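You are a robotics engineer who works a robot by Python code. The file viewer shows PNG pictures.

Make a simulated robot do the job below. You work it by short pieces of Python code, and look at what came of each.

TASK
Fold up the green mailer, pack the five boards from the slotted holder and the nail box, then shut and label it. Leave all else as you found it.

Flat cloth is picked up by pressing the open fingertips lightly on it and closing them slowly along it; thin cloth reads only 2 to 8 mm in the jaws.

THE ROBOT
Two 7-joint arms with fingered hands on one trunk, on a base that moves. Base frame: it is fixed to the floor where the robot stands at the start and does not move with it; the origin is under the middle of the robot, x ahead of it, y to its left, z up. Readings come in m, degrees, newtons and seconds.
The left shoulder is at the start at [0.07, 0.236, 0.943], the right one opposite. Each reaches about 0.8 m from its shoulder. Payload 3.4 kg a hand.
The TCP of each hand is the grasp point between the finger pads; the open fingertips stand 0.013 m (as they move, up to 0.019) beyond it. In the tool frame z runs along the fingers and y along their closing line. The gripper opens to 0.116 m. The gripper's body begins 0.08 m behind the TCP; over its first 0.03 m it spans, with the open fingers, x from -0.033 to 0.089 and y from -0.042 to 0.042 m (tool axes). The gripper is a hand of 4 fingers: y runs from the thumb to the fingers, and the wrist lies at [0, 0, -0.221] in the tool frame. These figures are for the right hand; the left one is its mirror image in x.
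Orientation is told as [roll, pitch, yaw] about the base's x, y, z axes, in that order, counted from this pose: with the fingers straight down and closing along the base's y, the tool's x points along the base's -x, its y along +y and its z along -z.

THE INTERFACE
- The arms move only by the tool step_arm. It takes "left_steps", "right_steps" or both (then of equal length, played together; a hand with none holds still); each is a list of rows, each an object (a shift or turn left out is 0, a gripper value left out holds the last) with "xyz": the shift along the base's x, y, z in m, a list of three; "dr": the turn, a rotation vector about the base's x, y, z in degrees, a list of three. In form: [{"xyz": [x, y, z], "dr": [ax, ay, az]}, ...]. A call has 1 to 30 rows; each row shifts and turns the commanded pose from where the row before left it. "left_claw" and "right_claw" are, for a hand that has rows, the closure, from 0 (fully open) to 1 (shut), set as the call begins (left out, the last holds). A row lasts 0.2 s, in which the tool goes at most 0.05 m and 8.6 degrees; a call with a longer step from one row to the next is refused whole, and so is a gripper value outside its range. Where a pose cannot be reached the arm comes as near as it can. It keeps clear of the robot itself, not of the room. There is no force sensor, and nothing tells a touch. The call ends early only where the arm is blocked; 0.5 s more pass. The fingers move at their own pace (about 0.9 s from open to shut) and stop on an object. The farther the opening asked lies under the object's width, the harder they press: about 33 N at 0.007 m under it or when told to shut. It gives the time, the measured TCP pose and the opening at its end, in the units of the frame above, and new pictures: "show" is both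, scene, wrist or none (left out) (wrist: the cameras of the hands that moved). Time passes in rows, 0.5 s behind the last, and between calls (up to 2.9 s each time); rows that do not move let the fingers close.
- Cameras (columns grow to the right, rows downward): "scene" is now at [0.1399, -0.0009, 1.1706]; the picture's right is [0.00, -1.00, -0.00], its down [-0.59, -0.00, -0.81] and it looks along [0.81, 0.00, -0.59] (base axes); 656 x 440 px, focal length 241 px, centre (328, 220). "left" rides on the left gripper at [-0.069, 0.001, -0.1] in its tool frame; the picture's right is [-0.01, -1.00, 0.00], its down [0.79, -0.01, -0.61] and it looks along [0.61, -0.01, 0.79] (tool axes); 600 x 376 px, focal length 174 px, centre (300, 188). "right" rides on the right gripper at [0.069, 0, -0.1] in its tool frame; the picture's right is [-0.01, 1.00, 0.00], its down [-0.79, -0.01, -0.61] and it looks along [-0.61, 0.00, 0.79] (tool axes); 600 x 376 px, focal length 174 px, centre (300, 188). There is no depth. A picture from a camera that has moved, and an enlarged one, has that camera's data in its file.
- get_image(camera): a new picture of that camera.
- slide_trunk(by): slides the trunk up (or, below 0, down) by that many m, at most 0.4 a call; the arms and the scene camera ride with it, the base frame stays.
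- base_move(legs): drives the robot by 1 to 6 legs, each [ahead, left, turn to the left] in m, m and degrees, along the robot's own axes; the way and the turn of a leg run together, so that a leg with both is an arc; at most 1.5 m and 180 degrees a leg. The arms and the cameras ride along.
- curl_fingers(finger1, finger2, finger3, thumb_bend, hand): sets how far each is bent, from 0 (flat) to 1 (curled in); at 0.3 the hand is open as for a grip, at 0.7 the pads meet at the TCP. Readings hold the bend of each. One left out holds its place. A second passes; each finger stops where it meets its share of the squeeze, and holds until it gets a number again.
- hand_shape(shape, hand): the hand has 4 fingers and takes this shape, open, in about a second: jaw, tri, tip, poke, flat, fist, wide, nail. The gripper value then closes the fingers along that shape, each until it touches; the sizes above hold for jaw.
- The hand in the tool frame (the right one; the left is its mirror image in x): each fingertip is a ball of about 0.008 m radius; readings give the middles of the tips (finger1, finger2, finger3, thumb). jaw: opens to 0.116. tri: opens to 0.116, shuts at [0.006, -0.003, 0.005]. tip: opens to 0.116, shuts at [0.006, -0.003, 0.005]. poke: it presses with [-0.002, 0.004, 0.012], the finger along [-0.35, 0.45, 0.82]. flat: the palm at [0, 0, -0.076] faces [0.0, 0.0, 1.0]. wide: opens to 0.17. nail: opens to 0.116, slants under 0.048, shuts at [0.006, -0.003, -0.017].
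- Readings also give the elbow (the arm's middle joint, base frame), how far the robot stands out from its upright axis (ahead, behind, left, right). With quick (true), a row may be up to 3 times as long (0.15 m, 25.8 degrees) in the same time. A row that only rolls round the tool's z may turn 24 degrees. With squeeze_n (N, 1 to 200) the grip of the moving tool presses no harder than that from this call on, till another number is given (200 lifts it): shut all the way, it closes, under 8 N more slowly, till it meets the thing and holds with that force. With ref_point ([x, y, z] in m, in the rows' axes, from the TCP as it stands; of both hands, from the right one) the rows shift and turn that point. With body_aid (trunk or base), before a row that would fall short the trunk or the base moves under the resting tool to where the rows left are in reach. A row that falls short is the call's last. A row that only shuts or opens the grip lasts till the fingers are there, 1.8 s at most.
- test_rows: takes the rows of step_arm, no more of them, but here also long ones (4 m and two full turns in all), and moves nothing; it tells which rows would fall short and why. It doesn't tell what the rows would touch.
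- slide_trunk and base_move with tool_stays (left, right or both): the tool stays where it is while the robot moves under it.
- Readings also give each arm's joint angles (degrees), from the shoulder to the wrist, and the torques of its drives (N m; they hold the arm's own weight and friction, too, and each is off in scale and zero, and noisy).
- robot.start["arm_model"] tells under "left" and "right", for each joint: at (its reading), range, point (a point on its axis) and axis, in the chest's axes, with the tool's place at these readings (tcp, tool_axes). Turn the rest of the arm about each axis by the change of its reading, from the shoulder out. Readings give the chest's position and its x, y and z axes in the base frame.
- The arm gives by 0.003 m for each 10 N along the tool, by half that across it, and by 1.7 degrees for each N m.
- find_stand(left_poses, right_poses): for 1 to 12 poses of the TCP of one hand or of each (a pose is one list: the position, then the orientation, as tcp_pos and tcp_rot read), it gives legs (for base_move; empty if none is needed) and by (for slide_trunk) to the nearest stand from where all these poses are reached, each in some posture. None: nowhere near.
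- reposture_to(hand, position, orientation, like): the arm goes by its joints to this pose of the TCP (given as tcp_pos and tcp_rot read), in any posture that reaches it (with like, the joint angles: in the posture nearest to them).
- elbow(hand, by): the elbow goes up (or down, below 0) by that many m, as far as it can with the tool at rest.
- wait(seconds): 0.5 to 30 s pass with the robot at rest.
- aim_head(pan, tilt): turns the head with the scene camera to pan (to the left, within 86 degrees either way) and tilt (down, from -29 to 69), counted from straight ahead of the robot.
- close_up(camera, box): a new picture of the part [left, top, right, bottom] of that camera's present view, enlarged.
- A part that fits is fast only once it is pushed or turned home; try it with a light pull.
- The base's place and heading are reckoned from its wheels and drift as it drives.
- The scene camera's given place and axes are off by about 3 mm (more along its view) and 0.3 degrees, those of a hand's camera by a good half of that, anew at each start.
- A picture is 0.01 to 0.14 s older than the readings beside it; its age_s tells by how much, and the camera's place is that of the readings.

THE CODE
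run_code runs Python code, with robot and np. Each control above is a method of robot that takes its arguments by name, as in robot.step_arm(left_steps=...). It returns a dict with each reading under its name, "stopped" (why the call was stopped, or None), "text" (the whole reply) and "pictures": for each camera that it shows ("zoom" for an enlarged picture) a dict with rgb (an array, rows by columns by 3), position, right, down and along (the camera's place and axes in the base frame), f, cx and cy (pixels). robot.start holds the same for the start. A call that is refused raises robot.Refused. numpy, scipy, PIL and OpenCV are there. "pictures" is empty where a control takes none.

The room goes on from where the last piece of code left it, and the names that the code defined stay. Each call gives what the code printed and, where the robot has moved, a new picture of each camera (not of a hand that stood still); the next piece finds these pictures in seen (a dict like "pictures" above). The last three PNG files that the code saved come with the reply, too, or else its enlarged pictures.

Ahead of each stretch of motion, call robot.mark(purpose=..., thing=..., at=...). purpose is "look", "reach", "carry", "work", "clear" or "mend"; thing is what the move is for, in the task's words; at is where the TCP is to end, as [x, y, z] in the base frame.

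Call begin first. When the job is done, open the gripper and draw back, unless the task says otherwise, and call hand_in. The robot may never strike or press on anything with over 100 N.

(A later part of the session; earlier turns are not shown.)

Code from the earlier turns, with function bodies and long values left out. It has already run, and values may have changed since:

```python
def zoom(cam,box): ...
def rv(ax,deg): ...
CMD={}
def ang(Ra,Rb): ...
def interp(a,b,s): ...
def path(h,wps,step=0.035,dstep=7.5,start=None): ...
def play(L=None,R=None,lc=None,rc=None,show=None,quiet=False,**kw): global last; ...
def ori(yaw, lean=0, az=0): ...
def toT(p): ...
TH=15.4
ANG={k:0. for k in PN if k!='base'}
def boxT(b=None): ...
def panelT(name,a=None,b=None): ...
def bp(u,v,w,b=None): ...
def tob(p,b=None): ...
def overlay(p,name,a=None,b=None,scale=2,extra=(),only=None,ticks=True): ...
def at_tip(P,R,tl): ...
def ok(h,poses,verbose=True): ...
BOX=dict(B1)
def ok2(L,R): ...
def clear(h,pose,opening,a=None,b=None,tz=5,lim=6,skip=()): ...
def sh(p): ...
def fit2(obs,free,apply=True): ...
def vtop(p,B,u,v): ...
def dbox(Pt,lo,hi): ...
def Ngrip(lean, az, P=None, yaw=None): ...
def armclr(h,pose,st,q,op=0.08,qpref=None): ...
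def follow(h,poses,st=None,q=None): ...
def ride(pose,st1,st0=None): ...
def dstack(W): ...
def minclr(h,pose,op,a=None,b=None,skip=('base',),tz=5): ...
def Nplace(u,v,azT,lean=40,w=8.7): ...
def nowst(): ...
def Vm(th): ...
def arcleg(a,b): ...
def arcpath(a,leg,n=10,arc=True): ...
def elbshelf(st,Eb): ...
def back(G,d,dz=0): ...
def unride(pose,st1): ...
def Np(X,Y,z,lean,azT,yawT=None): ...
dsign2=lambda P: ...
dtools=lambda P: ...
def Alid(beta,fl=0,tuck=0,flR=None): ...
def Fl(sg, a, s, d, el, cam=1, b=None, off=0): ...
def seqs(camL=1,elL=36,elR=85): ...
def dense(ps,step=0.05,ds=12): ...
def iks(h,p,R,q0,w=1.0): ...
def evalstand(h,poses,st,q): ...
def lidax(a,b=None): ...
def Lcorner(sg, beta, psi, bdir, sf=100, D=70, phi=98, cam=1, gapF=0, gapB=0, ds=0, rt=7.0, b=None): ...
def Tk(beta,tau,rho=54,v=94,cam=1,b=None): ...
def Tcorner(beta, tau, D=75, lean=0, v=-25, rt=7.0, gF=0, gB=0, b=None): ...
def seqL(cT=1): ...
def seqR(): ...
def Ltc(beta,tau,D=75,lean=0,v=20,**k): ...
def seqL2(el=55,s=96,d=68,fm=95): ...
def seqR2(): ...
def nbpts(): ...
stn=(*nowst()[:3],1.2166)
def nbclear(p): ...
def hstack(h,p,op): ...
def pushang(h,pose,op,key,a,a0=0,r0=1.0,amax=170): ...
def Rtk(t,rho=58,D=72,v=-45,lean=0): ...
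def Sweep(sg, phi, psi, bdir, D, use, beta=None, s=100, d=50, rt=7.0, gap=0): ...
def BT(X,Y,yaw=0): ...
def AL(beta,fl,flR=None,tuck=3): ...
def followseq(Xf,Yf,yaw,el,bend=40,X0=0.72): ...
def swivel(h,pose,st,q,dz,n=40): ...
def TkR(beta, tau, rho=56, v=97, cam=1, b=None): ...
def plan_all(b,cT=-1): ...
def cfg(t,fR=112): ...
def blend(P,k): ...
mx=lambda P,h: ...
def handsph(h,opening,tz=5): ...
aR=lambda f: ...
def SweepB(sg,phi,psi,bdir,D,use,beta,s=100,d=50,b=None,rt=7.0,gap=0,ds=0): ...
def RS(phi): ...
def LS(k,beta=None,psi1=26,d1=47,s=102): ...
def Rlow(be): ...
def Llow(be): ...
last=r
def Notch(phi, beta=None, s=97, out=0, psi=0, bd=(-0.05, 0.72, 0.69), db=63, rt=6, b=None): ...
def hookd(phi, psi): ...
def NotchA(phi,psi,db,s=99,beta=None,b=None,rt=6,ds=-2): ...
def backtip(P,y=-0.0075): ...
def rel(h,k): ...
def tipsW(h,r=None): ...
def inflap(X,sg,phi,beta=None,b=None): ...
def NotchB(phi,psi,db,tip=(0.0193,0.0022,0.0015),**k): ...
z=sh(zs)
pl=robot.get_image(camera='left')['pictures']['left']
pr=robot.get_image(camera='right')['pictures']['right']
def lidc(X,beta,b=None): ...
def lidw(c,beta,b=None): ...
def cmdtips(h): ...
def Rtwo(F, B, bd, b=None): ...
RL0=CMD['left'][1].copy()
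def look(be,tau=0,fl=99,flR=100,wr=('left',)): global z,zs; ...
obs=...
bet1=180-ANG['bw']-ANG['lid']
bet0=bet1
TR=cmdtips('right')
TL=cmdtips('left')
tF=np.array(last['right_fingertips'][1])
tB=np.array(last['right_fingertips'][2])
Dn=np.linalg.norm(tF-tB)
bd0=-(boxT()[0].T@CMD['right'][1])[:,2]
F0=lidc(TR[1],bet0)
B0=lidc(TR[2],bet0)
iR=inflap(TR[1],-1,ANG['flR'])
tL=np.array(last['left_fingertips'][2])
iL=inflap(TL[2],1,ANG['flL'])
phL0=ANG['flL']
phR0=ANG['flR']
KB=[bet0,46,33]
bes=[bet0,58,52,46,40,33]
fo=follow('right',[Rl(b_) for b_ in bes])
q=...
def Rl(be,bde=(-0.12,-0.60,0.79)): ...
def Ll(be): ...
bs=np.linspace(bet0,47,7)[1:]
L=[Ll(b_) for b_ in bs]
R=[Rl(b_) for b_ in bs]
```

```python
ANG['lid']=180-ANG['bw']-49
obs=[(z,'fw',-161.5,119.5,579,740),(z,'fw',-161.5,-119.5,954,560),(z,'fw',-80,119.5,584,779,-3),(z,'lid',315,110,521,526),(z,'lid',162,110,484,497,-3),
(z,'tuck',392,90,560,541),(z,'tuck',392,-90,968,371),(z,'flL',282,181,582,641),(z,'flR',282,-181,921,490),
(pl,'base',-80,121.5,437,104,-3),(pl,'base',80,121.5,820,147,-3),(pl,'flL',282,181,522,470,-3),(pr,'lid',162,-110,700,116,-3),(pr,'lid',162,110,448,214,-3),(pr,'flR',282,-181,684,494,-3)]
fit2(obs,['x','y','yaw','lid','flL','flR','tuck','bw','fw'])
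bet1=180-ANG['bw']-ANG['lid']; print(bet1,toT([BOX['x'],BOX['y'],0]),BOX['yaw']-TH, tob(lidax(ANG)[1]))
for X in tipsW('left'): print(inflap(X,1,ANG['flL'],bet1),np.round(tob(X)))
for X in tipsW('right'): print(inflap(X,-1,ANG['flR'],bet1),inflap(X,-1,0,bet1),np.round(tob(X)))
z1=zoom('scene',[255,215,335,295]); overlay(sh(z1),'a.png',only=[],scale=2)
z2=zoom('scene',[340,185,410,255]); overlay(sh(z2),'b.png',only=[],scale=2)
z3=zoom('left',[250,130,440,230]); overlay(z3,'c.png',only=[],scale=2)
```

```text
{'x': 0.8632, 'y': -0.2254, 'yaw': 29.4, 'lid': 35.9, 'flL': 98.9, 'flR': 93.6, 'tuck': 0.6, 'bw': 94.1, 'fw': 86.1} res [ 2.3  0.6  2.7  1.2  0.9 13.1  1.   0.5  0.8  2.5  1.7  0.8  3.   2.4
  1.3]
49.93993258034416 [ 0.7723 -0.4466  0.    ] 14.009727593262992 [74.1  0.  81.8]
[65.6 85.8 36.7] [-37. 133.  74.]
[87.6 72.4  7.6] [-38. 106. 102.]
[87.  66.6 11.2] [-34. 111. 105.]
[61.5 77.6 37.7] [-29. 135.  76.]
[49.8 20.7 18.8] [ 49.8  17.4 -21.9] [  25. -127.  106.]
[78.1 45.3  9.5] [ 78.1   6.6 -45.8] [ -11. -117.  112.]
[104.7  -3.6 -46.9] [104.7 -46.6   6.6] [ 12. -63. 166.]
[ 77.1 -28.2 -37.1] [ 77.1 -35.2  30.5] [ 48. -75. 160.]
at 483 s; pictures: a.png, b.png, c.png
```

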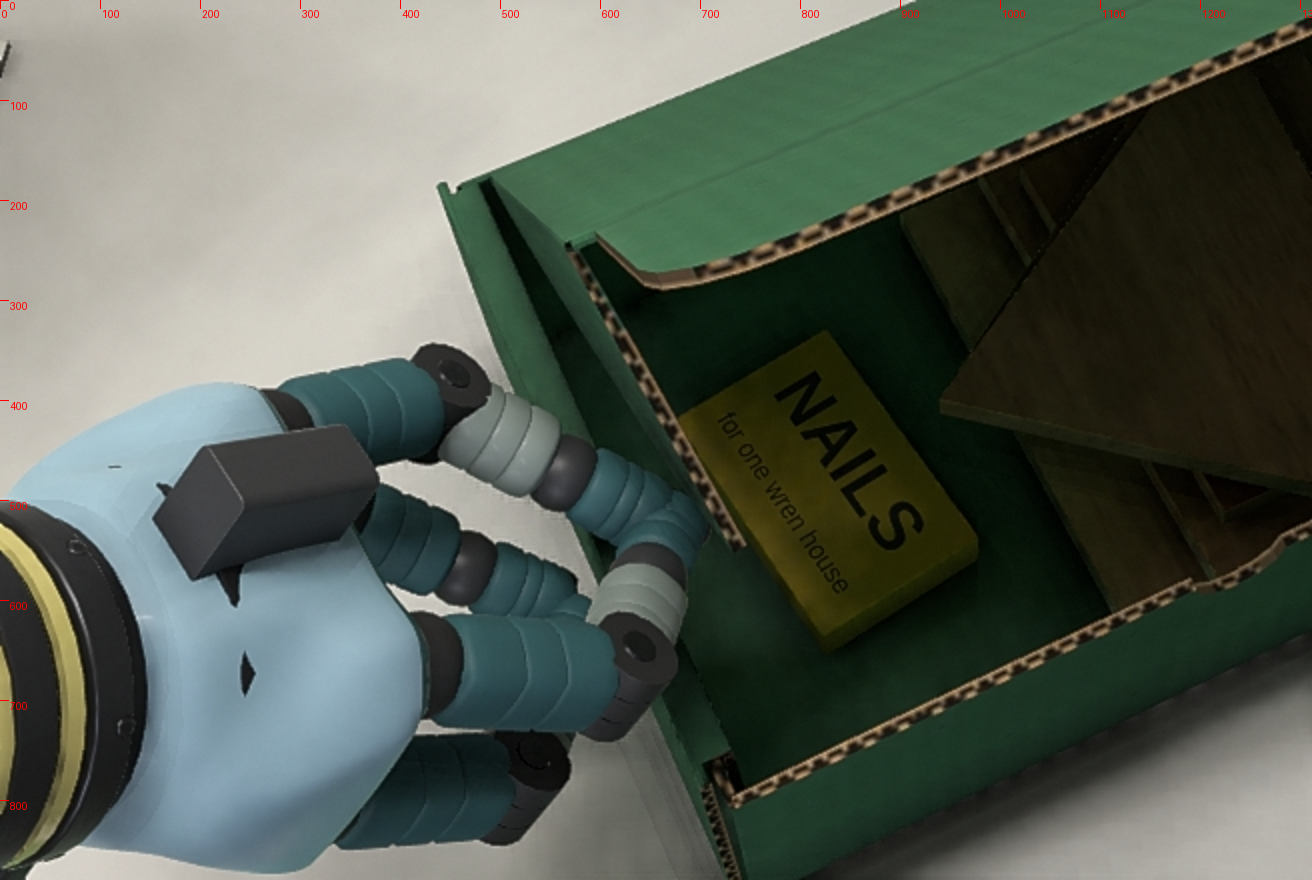

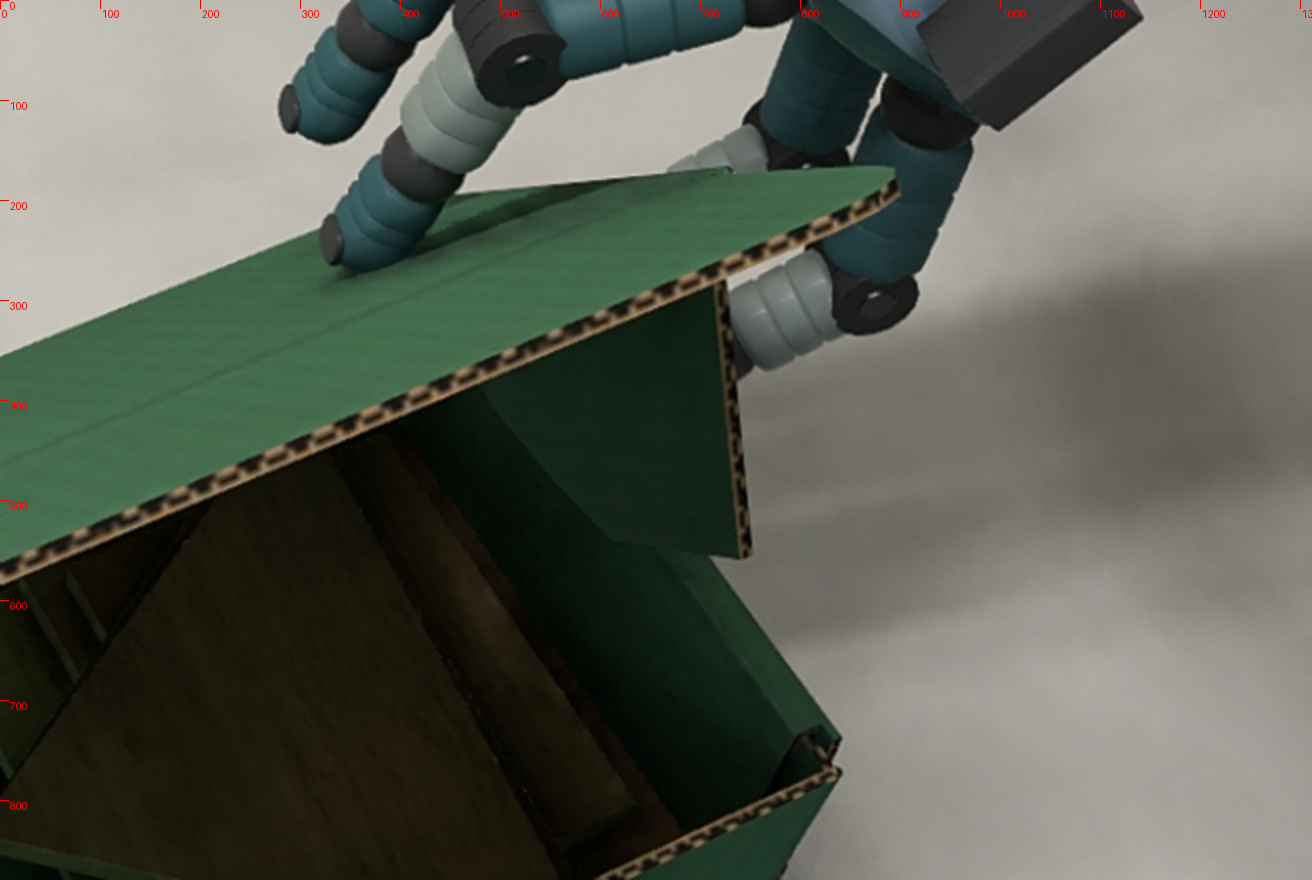

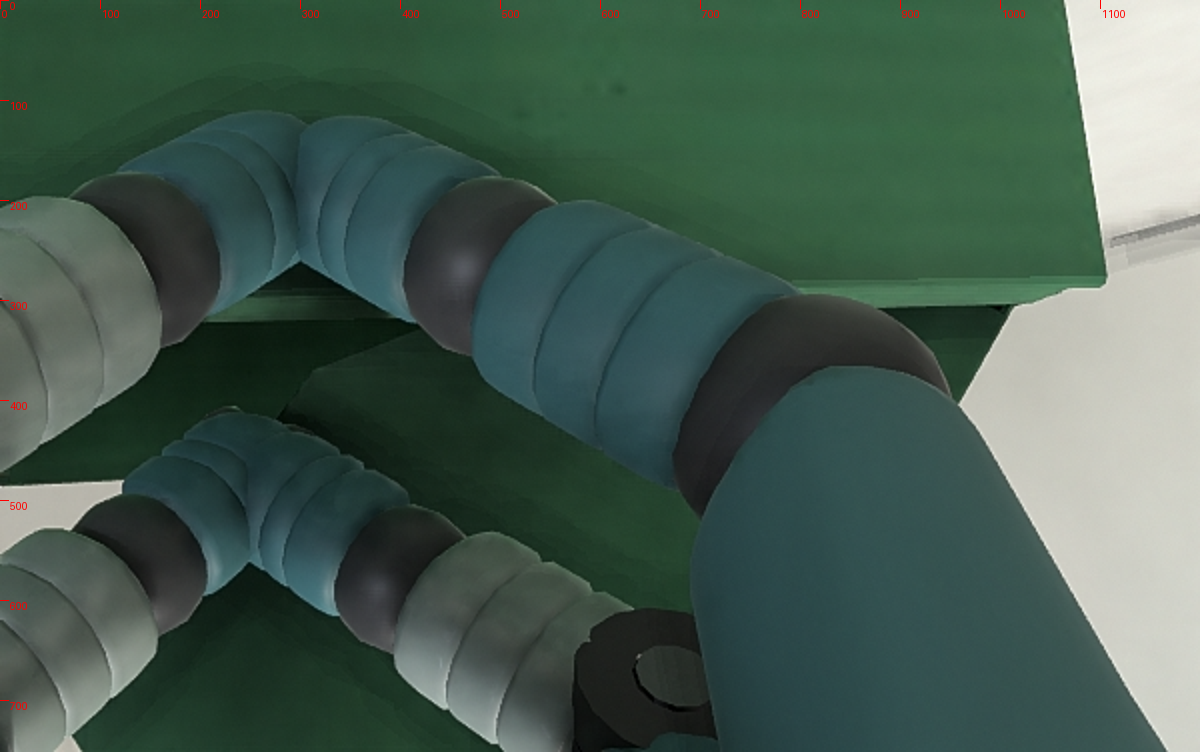

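```python
print(stn)
for h in ('left','right'): print(h,[j['range'] for j in robot.start['arm_model'][h]['joints']] if 'joints' in robot.start['arm_model'][h] else robot.start['arm_model'][h].keys())
def Side(sg,r,eps=0,zeta=0):
    # hand from the side (sg=+1 left), r = elevation of tool y above the 'toward the robot' direction
    z=np.array([np.sin(np.radians(zeta)),-sg*np.cos(np.radians(zeta))*np.cos(np.radians(eps)),-np.sin(np.radians(eps))*np.cos(np.radians(zeta))])
    y=np.array([-np.cos(np.radians(r)),0,np.sin(np.radians(r))]); y=y-z*(y@z); y/=np.linalg.norm(y)
    return boxT()[0]@np.c_[np.cross(y,z),y,z]
for h,sg in (('left',1),('right',-1)):
  for eps,zeta in ((0,0),(15,0),(10,-15)):
    print(h,eps,zeta)
    for rs in ([0,30,60,90,130],[-30,-60,-90,-120]):
        q=np.array(last[h+'_joint angles']); out=[]
        for r in rs:
            P=(bp(-70,sg*95,205),Side(sg,r,eps,zeta)); q,e,c,d,E,Wr=armclr(h,P,stn,q,0.02); out.append((r,np.round(q).astype(int).tolist(),round(float(e),3),float(c[0])))
        print('  ',out)
```

```text
(np.float64(0.34854088990548143), np.float64(-0.35500341979183114), np.float64(-2.4000000000000004), 1.2166)
left dict_keys(['at', 'range', 'point', 'axis', 'slides', 'tcp', 'tool_axes'])
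right dict_keys(['at', 'range', 'point', 'axis', 'slides', 'tcp', 'tool_axes'])
left 0 0
   [(0, [26, 64, -71, 131, -163, -14, 117], 0.0, 0.165), (30, [33, 65, -78, 131, -152, -15, 137], 0.0, 0.165), (60, [39, 66, -85, 131, -143, -16, 159], 0.0, 0.165), (90, [62, 64, -109, 131, -121, -23, 171], 0.0, 0.165), (130, [98, 48, -146, 132, -95, -46, 171], 0.119, 0.163)]
   [(-30, [26, 64, -71, 131, -163, -14, 87], 0.0, 0.147), (-60, [26, 64, -71, 131, -163, -14, 57], 0.0, 0.133), (-90, [26, 64, -71, 131, -163, -14, 27], 0.0, 0.136), (-120, [26, 64, -71, 131, -163, -14, -3], 0.0, 0.157)]
left 15 0
   [(0, [59, 68, -95, 139, -160, 3, 126], 0.0, 0.182), (30, [56, 68, -92, 139, -146, 4, 141], 0.0, 0.188), (60, [52, 68, -88, 139, -132, 4, 156], 0.0, 0.182), (90, [44, 68, -80, 139, -117, 7, 171], 0.0, 0.18), (130, [-18, 20, -14, 139, -111, 61, 171], 0.004, 0.178)]
   [(-30, [59, 68, -96, 139, -163, 3, 100], 0.0, 0.154), (-60, [59, 68, -96, 139, -163, 3, 70], 0.0, 0.142), (-90, [59, 68, -96, 139, -163, 3, 39], 0.0, 0.147), (-120, [59, 68, -96, 139, -163, 3, 9], 0.0, 0.171)]
left 10 -15
   [(0, [102, 53, -139, 126, -136, -28, 113], 0.0, 0.131), (30, [106, 49, -145, 126, -128, -32, 137], 0.0, 0.131), (60, [107, 48, -146, 126, -126, -32, 165], 0.0, 0.131), (90, [114, 41, -146, 128, -114, -39, 171], 0.111, 0.131), (130, [118, 38, -146, 132, -102, -45, 171], 0.258, 0.131)]
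   [(-30, [87, 60, -123, 126, -159, -23, 101], 0.0, 0.13), (-60, [84, 61, -120, 126, -163, -22, 73], 0.0, 0.123), (-90, [84, 61, -120, 126, -163, -22, 43], 0.0, 0.128), (-120, [84, 61, -120, 126, -163, -22, 14], 0.0, 0.131)]
right 0 0
   [(0, [45, 64, -69, 85, -16, 86, -21], 0.0, 0.386), (30, [49, 65, -74, 85, -14, 86, 8], 0.0, 0.383), (60, [53, 65, -79, 85, -12, 85, 36], 0.0, 0.382), (90, [56, 65, -84, 85, -10, 85, 65], 0.0, 0.385), (130, [61, 66, -90, 85, -8, 85, 103], 0.0, 0.382)]
   [(-30, [42, 64, -65, 85, -17, 87, -50], 0.0, 0.382), (-60, [39, 63, -59, 85, -19, 87, -78], 0.0, 0.382), (-90, [35, 62, -54, 85, -22, 88, -106], 0.0, 0.385), (-120, [31, 60, -49, 85, -24, 89, -134], 0.0, 0.382)]
right 15 0
   [(0, [52, 69, -70, 94, -27, 79, -13], 0.0, 0.383), (30, [55, 70, -73, 94, -26, 79, 16], 0.0, 0.381), (60, [58, 70, -77, 94, -24, 78, 45], 0.0, 0.383), (90, [61, 70, -81, 94, -23, 78, 75], 0.0, 0.383), (130, [66, 71, -87, 94, -21, 77, 114], 0.0, 0.382)]
   [(-30, [48, 69, -66, 94, -28, 80, -41], 0.0, 0.384), (-60, [45, 68, -61, 94, -30, 80, -70], 0.0, 0.381), (-90, [42, 68, -57, 94, -31, 81, -99], 0.0, 0.383), (-120, [38, 67, -52, 94, -33, 82, -129], 0.0, 0.383)]
right 10 -15
   [(0, [57, 56, -73, 78, -28, 98, -14], 0.0, 0.382), (30, [60, 57, -78, 78, -25, 97, 15], 0.0, 0.378), (60, [64, 57, -83, 78, -23, 97, 42], 0.0, 0.379), (90, [67, 57, -88, 78, -21, 96, 69], 0.0, 0.382), (130, [72, 57, -96, 78, -18, 95, 107], 0.0, 0.377)]
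   [(-30, [54, 56, -69, 78, -29, 99, -43], 0.0, 0.379), (-60, [50, 55, -63, 78, -32, 100, -73], 0.0, 0.378), (-90, [47, 54, -58, 78, -34, 101, -101], 0.0, 0.382), (-120, [44, 52, -52, 78, -37, 102, -128], 0.0, 0.379)]
at 483 s; pictures: none, as the robot has not moved
```

```python
bet0=bet1
TR=cmdtips('right'); TL=cmdtips('left')
tF=np.array(last['right_fingertips'][1]); tB=np.array(last['right_fingertips'][2]); Dn=np.linalg.norm(tF-tB)
bd0=-(boxT()[0].T@CMD['right'][1])[:,2]
F0=lidc(TR[1],bet0); B0=lidc(TR[2],bet0); iR=inflap(TR[1],-1,ANG['flR']); print(F0,B0,iR,bd0)
tL=np.array(last['left_fingertips'][2]); iL=inflap(TL[2],1,ANG['flL']); phL0=ANG['flL']; phR0=ANG['flR']; print(iL)
def Rl(be):
    f=lambda v: np.interp(-be,[-bet0,-40],v)
    sF=f([F0[0],83]); nF=f([F0[2],41]); ph=np.radians(f([phR0,94])); off=iR[2]
    d=(nF+off*np.cos(ph))/np.sin(ph); vF=-(110+d*np.cos(ph)+off*np.sin(ph))
    sB=f([B0[0],105]); nB=B0[2]; vB=vF+np.sqrt((Dn*1000)**2-(sB-sF)**2-(nF-nB)**2)
    k=f([0,1]); bd=bd0*(1-k)+np.array([-0.16,-0.60,0.78])*k
    return Rtwo(lidw((sF,vF,nF),be),lidw((sB,vB,nB),be),bd)
def Ll(be):
    f=lambda v: np.interp(-be,[-bet0,-43],v); s=f([iL[0],92]); d=f([iL[1],65.5]); n=iL[2]; ph=np.radians(f([phL0,96]))
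    return at_tip(lidw((s,110+d*np.cos(ph)+n*np.sin(ph),d*np.sin(ph)-n*np.cos(ph)),be),RL0,tL)
def Vh(lean=0,side=0): return boxT()[0]@rv([1,0,0],-side)@ori(90,lean,180)
print(np.round(boxT()[0].T@Vh(),2))
def tuckw(beta,tau,rho,v,n,b=None,a=None):
    R,t=panelT('tuck',a or Alid(beta,90,tau),b); return t+R@np.array([315+rho,v,-n])/1000
def Lpush(beta,tau,rho=66,v=8,n=9.5,lean=0,yF=0.066,side=0):
    return at_tip(tuckw(beta,tau,rho,v,n),Vh(lean,side),(0,yF,0.005))
Rb=boxT()[0]
P43=Ll(43); P1=(P43[0]+Rb@np.array([0,0.03,0.008]),P43[1])
Pend=Lpush(41,0,n=24)
P2=(bp(-25,165,175),interp(P1,Pend,0.4)[1]); P3=(bp(-16,130,262),interp(P1,Pend,0.8)[1]); P4=(bp(*(tob(Pend[0])+np.array([0,55,12]))),Pend[1])
L=[Ll(47.5),Ll(45),P43]+path('left',[(P1[0],P1[1],0.015),P2,P3,P4,Pend],step=0.04,dstep=7.5,start=P43)
R=[Rl(b_) for b_ in (47.5,45,43,41.5,40)]
q=np.array(last['left_joint angles'])
for i,P in enumerate(L):
    op=0.0 if i<5 else min(0.116,(i-4)*0.026)
    q,e,c,d,E,Wr=armclr('left',P,stn,q,op); print(i,np.round(tob(P[0])),np.round(q),c[0],round(d,3),minclr('left',P,op,Alid(41,92,0,92)))
print([clear('right',P,0.062,Alid(b_,95,0,94)) for P,b_ in zip(R,(47.5,45,43,41.5,40))])
print(ok2(L,R),mx(L,'left'),mx(R,'right'))
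```

```text
[  76.9479 -115.9475   44.0395] [103.5119 -62.358   -8.0297] [76.9 43.6  8.7] [-0.1094 -0.6829  0.7222]
[85.4 67.3 13. ]
[[-0. -1.  0.]
 [-1.  0.  0.]
 [ 0.  0. -1.]]
0 [-30. 127.  87.] [  65.   59. -105.  134. -156.   34.  127.] 0.137 0.28 (-8.0, 'flL:f2tip')
1 [-32. 128.  84.] [  65.   59. -105.  134. -157.   34.  127.] 0.137 0.28 (-8.0, 'flL:f2tip')
2 [-34. 129.  82.] [  64.   59. -105.  134. -157.   34.  127.] 0.137 0.28 (-7.5, 'flL:f2tip')
3 [-34. 139.  85.] [  65.   62. -106.  135. -157.   33.  126.] 0.132 0.274 (-1.1, 'roL:f2tip')
4 [-34. 149.  87.] [  65.   65. -107.  137. -156.   32.  124.] 0.126 0.268 (5.6, 'roL:f2tip')
5 [-34. 159.  90.] [  66.   67. -107.  138. -155.   31.  123.] 0.115 0.263 (12.2, 'owL:f2tip')
6 [-31. 161. 118.] [  78.   66. -109.  141. -137.   39.  115.] 0.117 0.249 (19.4, 'flL:f2tip')
7 [-28. 163. 147.] [  86.   63. -107.  142. -122.   48.  110.] 0.122 0.246 (27.6, 'flL:f2tip')
8 [-25. 165. 175.] [  93.   60. -103.  140. -108.   56.  107.] 0.118 0.252 (39.7, 'tuck:f2mid')
9 [-22. 153. 204.] [ 99.  52. -99. 135. -96.  65. 106.] 0.124 0.274 (20.8, 'tuck:f2mid')
10 [-19. 142. 233.] [103.  44. -96. 128. -87.  72. 104.] 0.135 0.304 (8.3, 'tuck:f2tip')
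11 [-16. 130. 262.] [107.  36. -94. 120. -78.  80. 102.] 0.147 0.338 (24.3, 'tuck:f2tip')
12 [-13.  96. 261.] [107.  26. -94. 110. -76.  84. 101.] 0.165 0.38 (21.2, 'tuck:f2tip')
13 [ -9.  63. 261.] [106.  15. -95.  98. -74.  87.  98.] 0.187 0.423 (22.1, 'tuck:f1tip')
14 [ -9.  36. 255.] [105.   9. -95.  91. -75.  87.  97.] 0.208 0.445 (17.5, 'tuck:f1tip')
15 [ -9.   8. 249.] [104.   3. -96.  84. -75.  87.  96.] 0.226 0.467 (13.0, 'tuck:f1tip')
['lid:f3tip-4,f3mid+0 flR:f1tip+6,f2tip-3,f2mid+3', 'lid:f3tip-4,f3mid+0 flR:f1tip+6,f2tip-3,f2mid+3', 'lid:f3tip-4,f3mid+0 flR:f1tip+5,f2tip-3,f2mid+3', 'lid:f3tip-4,f3mid+0 flR:f1tip+5,f2tip-3,f2mid+3', 'lid:f3tip-4,f3mid+0 flR:f1tip+5,f2tip-3,f2mid+2']
True 6.2943273789575 2.0742403444582598
at 483 s; pictures: scene
```

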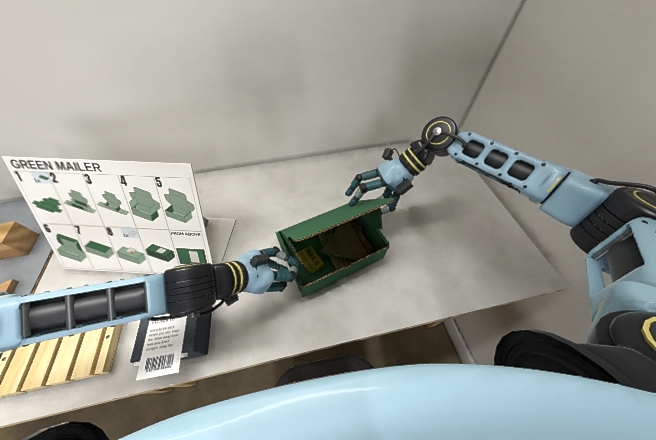

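```python
P1=(P43[0]+Rb@np.array([0.002,0.022,0.008]),P43[1])
L=[Ll(47.5),Ll(45),P43,P43,interp(P43,P1,0.3),interp(P43,P1,0.6),P1]
R=[Rl(b_) for b_ in (47.5,45,43,41.5,40)]
if ok2(L,R):
    robot.mark(purpose='work',thing='mailer lid',at=list(map(float,R[-1][0])))
    play(L=L,R=R); look(42,fl=90,flR=94,wr=('left','right'))
```

```text
t 485.3 stopped None
left [ 0.7601 -0.1101  0.8941] [-5.9, 45.8, 126.3] err mm [-1.1 -0.9  0.2] deg 0.2 open 0.0001 elb [0.5078, 0.2536, 1.1568] q [68.4, 66.4, -108.2, 137.6, -153.8, 31.1, 123.2]
right [ 0.9168 -0.3026  0.9358] [-41.2, 0.0, -164.9] err mm [-1.1  0.4 -0. ] deg 0.7 open 0.0615 elb [0.7367, -0.6566, 1.1349] q [57.4, 60.2, -68.2, 99.1, -69.7, 64.6, -65.7]
chest [0.429, -0.2544, 1.2124]
at 485 s; pictures: scene, right, left, a.png, b.png, c.png
```

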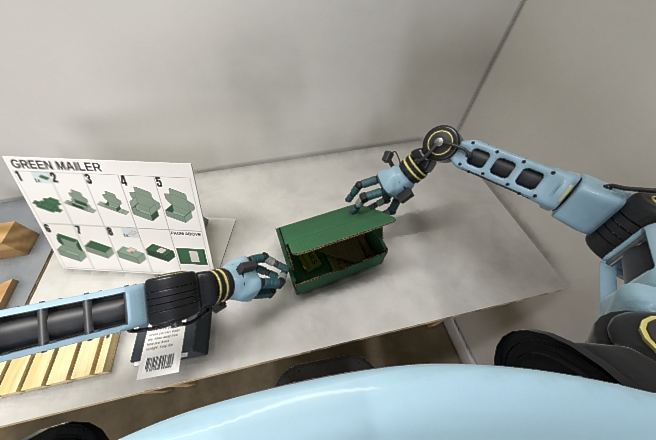

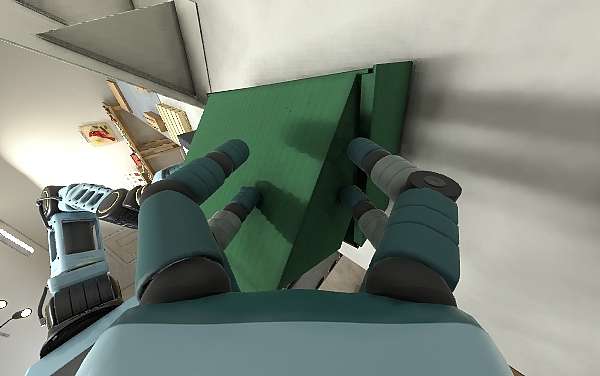

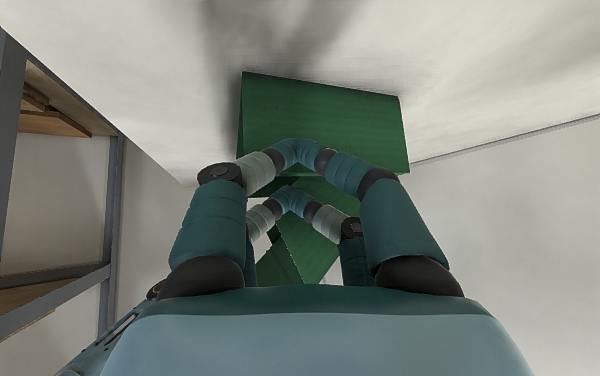

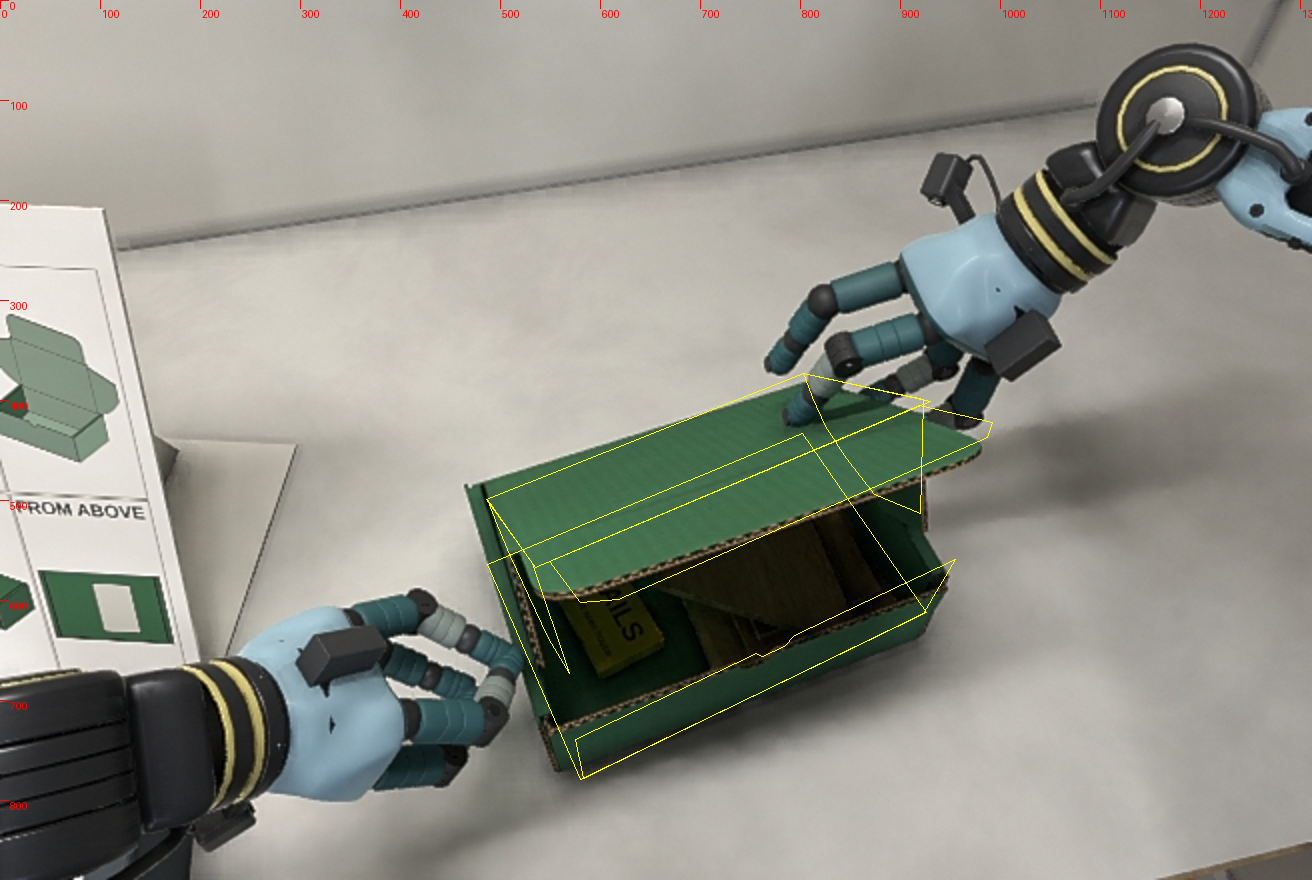

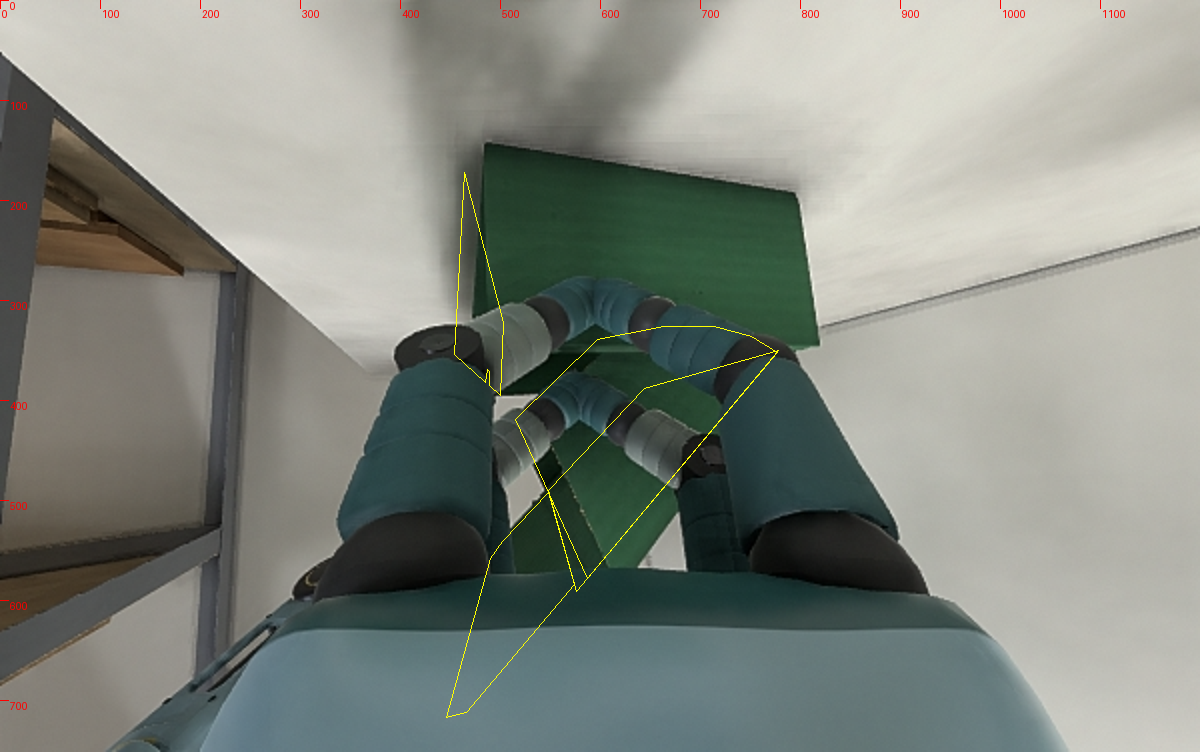

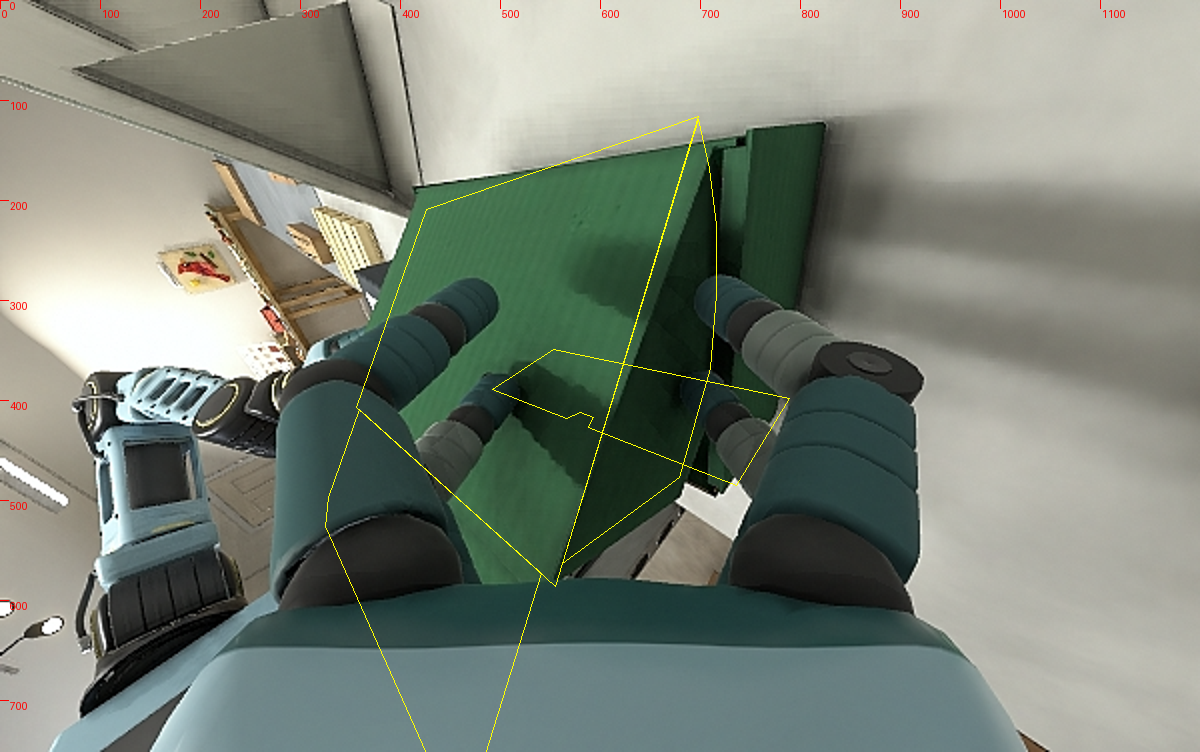

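```python
ANG['lid']=180-ANG['bw']-42; ANG['flL']=90; ANG['flR']=90
obs=[(z,'fw',-161.5,119.5,551,733),(z,'fw',-161.5,-119.5,947,586),(z,'fw',-80,119.5,557,771,-3),(z,'lid',315,110,513,555),(z,'lid',162,110,486,483,-3),(z,'lid',162,-110,806,382,-3),
(z,'flL',282,181,544,665),(z,'flR',282,-181,927,530),
(pl,'base',-80,121.5,485,142,-3),(pl,'base',80,121.5,796,193,-3),(pr,'lid',162,-110,708,142,-3),(pr,'lid',162,110,415,187,-3),(pr,'flR',282,-181,684,486,-3),(pr,'base',80,-121.5,826,122,-3)]
ANG['tuck']=0
fit2(obs,['x','y','yaw','lid','flL','flR','bw','fw'])
bet1=180-ANG['bw']-ANG['lid']; print(bet1,toT([BOX['x'],BOX['y'],0]),BOX['yaw']-TH, tob(lidax(ANG)[1]))
for X in tipsW('left'): print(inflap(X,1,ANG['flL'],bet1),np.round(tob(X)))
for X in tipsW('right'): print(inflap(X,-1,ANG['flR'],bet1),inflap(X,-1,0,bet1),np.round(tob(X)))
overlay(z,'a.png',only=['lid','flL','flR','tuck','fw','base'],scale=2)
z1=zoom('scene',[255,215,335,295]); overlay(sh(z1),'b.png',only=[],scale=2)
z3=zoom('right',[300,50,430,260]); overlay(z3,'c.png',only=[],scale=2)
```

```text
{'x': 0.8609, 'y': -0.2217, 'yaw': 24.0, 'lid': 45.5, 'flL': 89.7, 'flR': 87.6, 'bw': 93.2, 'fw': 84.9} res [2.3 1.  2.7 1.5 2.7 5.  0.6 0.6 1.8 1.  1.3 1.9 1.9 2.7]
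41.2692075776911 [ 0.7711 -0.4423  0.    ] 8.648474009682866 [75.4 -0.  81.9]
[92.9 93.5 40.6] [-56. 151.  73.]
[110.1  70.9  14.1] [-54. 124. 101.]
[109.   66.2  18.9] [-50. 129. 104.]
[87.8 86.5 43.7] [-48. 154.  75.]
[45.6 13.7 15.7] [ 45.6  16.3 -13.1] [  32. -126.  102.]
[75.3 37.4  8.6] [ 75.3  10.2 -37. ] [  -6. -120.  104.]
[100.8  -9.1 -46.6] [100.8 -46.9   7.1] [  4. -63. 154.]
[ 73.3 -34.3 -40.7] [ 73.3 -42.1  32.5] [ 42. -68. 155.]
at 485 s; pictures: a.png, b.png, c.png
```

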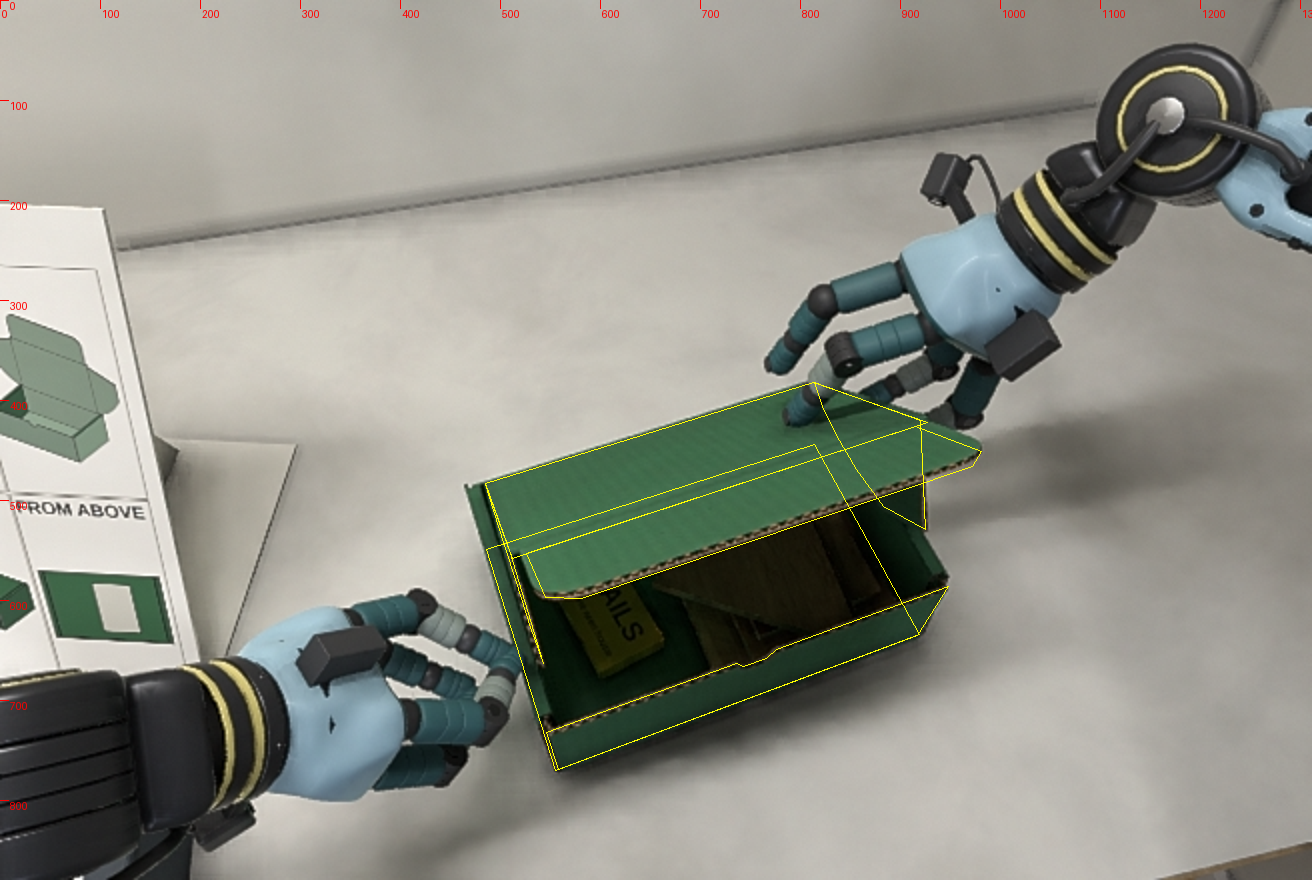

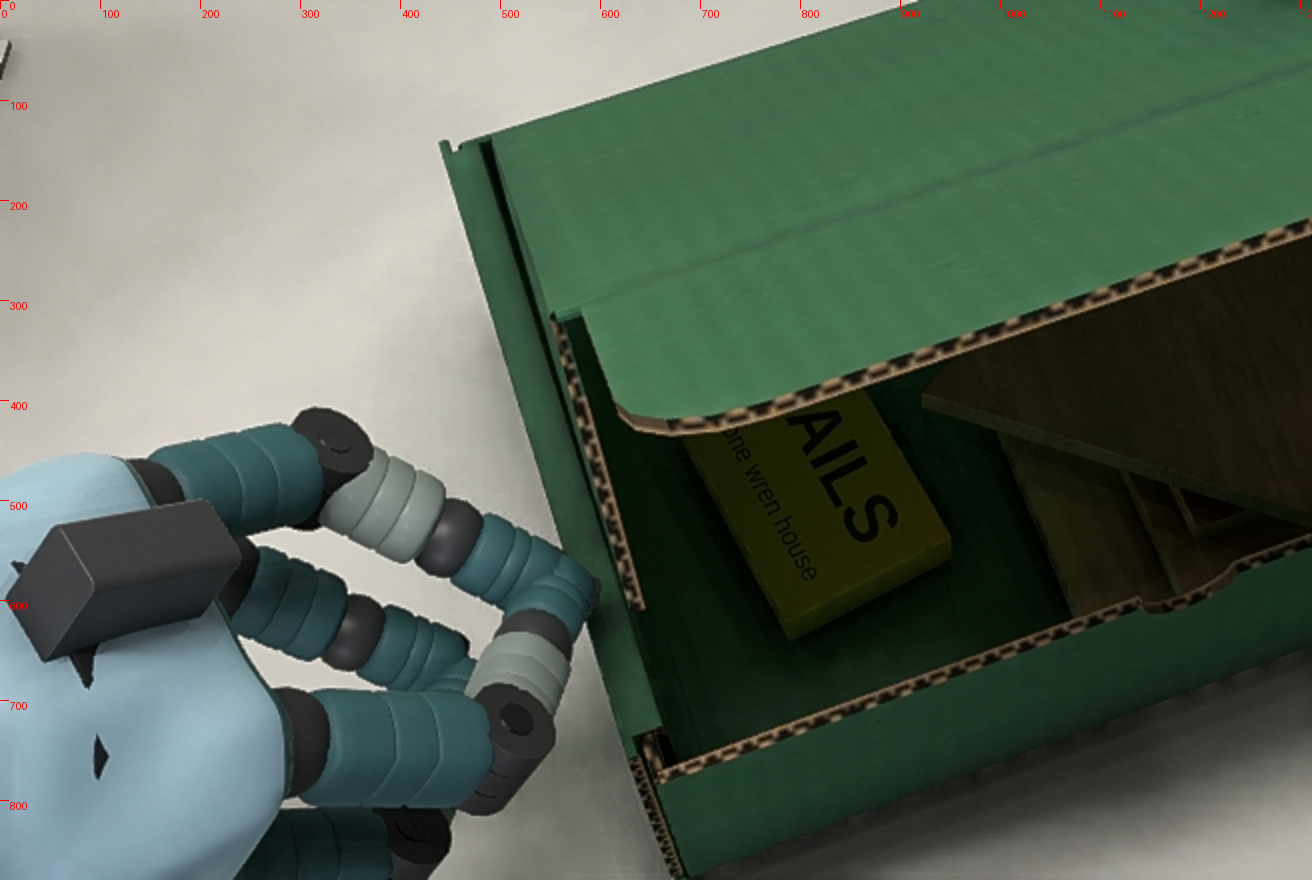

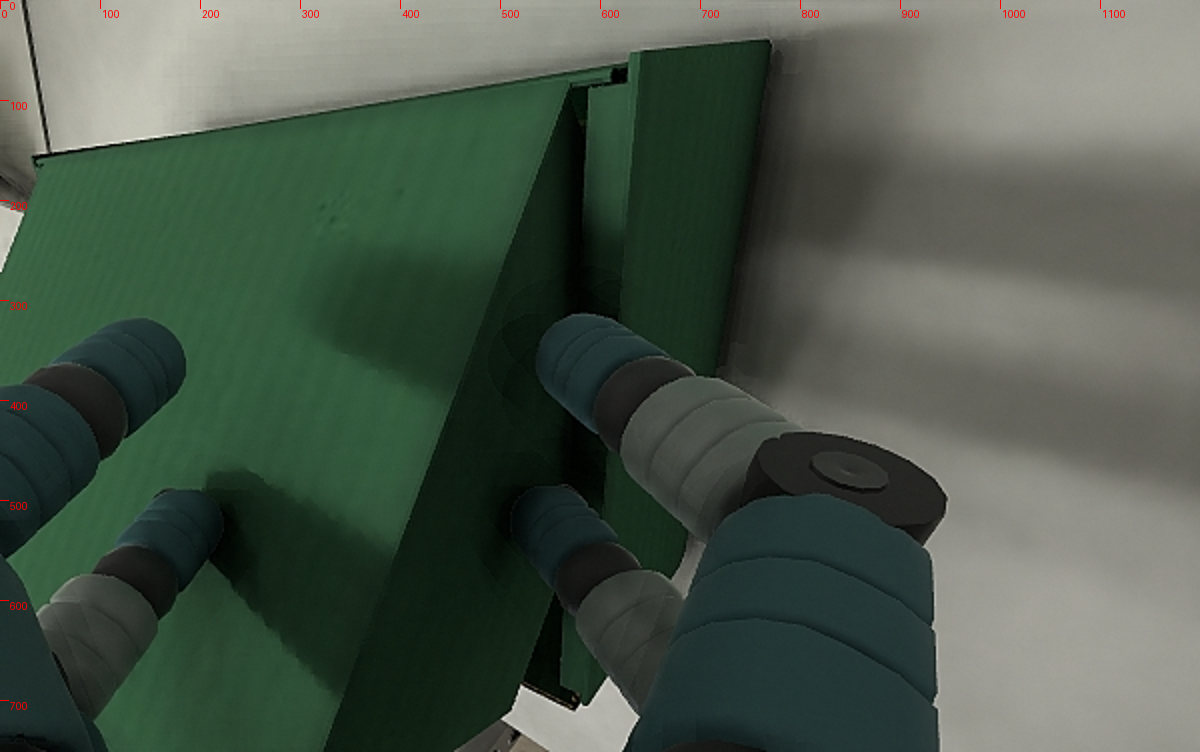

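```python
bet0=bet1; Rb=boxT()[0]; P1=CMD['left']
Pend=Lpush(bet0,0,n=14,v=5)
P2=(bp(-32,165,170),interp(P1,Pend,0.45)[1]); P3=(bp(-14,140,262),interp(P1,Pend,0.85)[1]); P4=(bp(*(tob(Pend[0])+np.array([0,45,16]))),Pend[1])
L=path('left',[P2,P3,P4,(Pend[0],Pend[1],0.02)],step=0.04,dstep=7.5)
q=np.array(last['left_joint angles']); mc=[]
for i,P in enumerate(L):
    op=min(0.116,(i+1)*0.026)
    q,e,c,d,E,Wr=armclr('left',P,stn,q,op); m=minclr('left',P,op,Alid(bet0,90,0,90)); mc.append(m[0]); print(i,np.round(tob(P[0])),np.round(q),c[0],round(d,3),m)
if ok('left',L) and mx(L,'left')<8.5 and min(mc[:-1])>4:
    robot.mark(purpose='reach',thing='tuck of the mailer lid',at=list(map(float,Pend[0])))
    play(L=L,lc=0.0); look(bet0,fl=90,flR=90,wr=('left',)); print(last['left_fingertips'])
```

```text
0 [-41. 151. 117.] [  80.   64. -110.  139. -135.   39.  114.] 0.118 0.256 (7.1, 'flL:f2tip')
1 [-36. 158. 143.] [  89.   62. -109.  140. -118.   47.  106.] 0.116 0.255 (19.1, 'flL:f2tip')
2 [-32. 165. 170.] [  97.   59. -106.  138. -104.   56.  101.] 0.117 0.263 (36.1, 'flL:f2tip')
3 [-26. 157. 201.] [ 102.   52. -103.  133.  -93.   64.   98.] 0.116 0.285 (23.7, 'tuck:f2mid')
4 [-20. 148. 231.] [106.  45. -99. 126. -83.  73.  96.] 0.12 0.313 (12.9, 'tuck:f2tip')
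5 [-14. 140. 262.] [109.  38. -97. 118. -76.  81.  92.] 0.128 0.347 (26.9, 'tuck:f2tip')
6 [-14. 110. 261.] [109.  29. -97. 112. -75.  82.  93.] 0.148 0.372 (17.8, 'tuck:f2tip')
7 [-14.  80. 259.] [109.  21. -97. 104. -74.  84.  93.] 0.171 0.4 (15.6, 'tuck:f1tip')
8 [-14.  50. 258.] [108.  13. -97.  96. -73.  85.  92.] 0.196 0.429 (15.0, 'tuck:f1tip')
9 [-14.  35. 252.] [107.  10. -97.  93. -73.  85.  92.] 0.209 0.44 (11.0, 'tuck:f1tip')
10 [-14.  20. 247.] [107.   7. -98.  90. -73.  85.  92.] 0.222 0.45 (7.0, 'tuck:f1tip')
11 [-14.   5. 242.] [106.   4. -98.  86. -74.  84.  91.] 0.229 0.461 (3.0, 'tuck:f1tip')
t 488.6 stopped None
left [ 0.8469 -0.2244  1.0457] [0.1, -0.3, 113.9] err mm [ 0.8 -1.6  0.1] deg 0.3 open 0.1156 elb [0.7051, 0.0478, 1.2856] q [105.5, 4.9, -96.9, 87.0, -74.2, 85.7, 91.6]
right [ 0.9175 -0.3047  0.9362] [-41.0, 0.1, -165.0] err mm [-0.4 -1.7  0.4] deg 0.4 open 0.0615 elb [0.7333, -0.6578, 1.1397] q [58.8, 60.6, -70.1, 99.2, -69.1, 63.8, -65.9]
chest [0.4313, -0.254, 1.2143]
[[-0.0189, 0.0662, 0.0051], [0.0191, 0.0664, 0.0054], [0.0193, -0.0658, 0.0052], [-0.0184, -0.0655, 0.0035]]
at 489 s; pictures: scene, left, a.png, b.png
```

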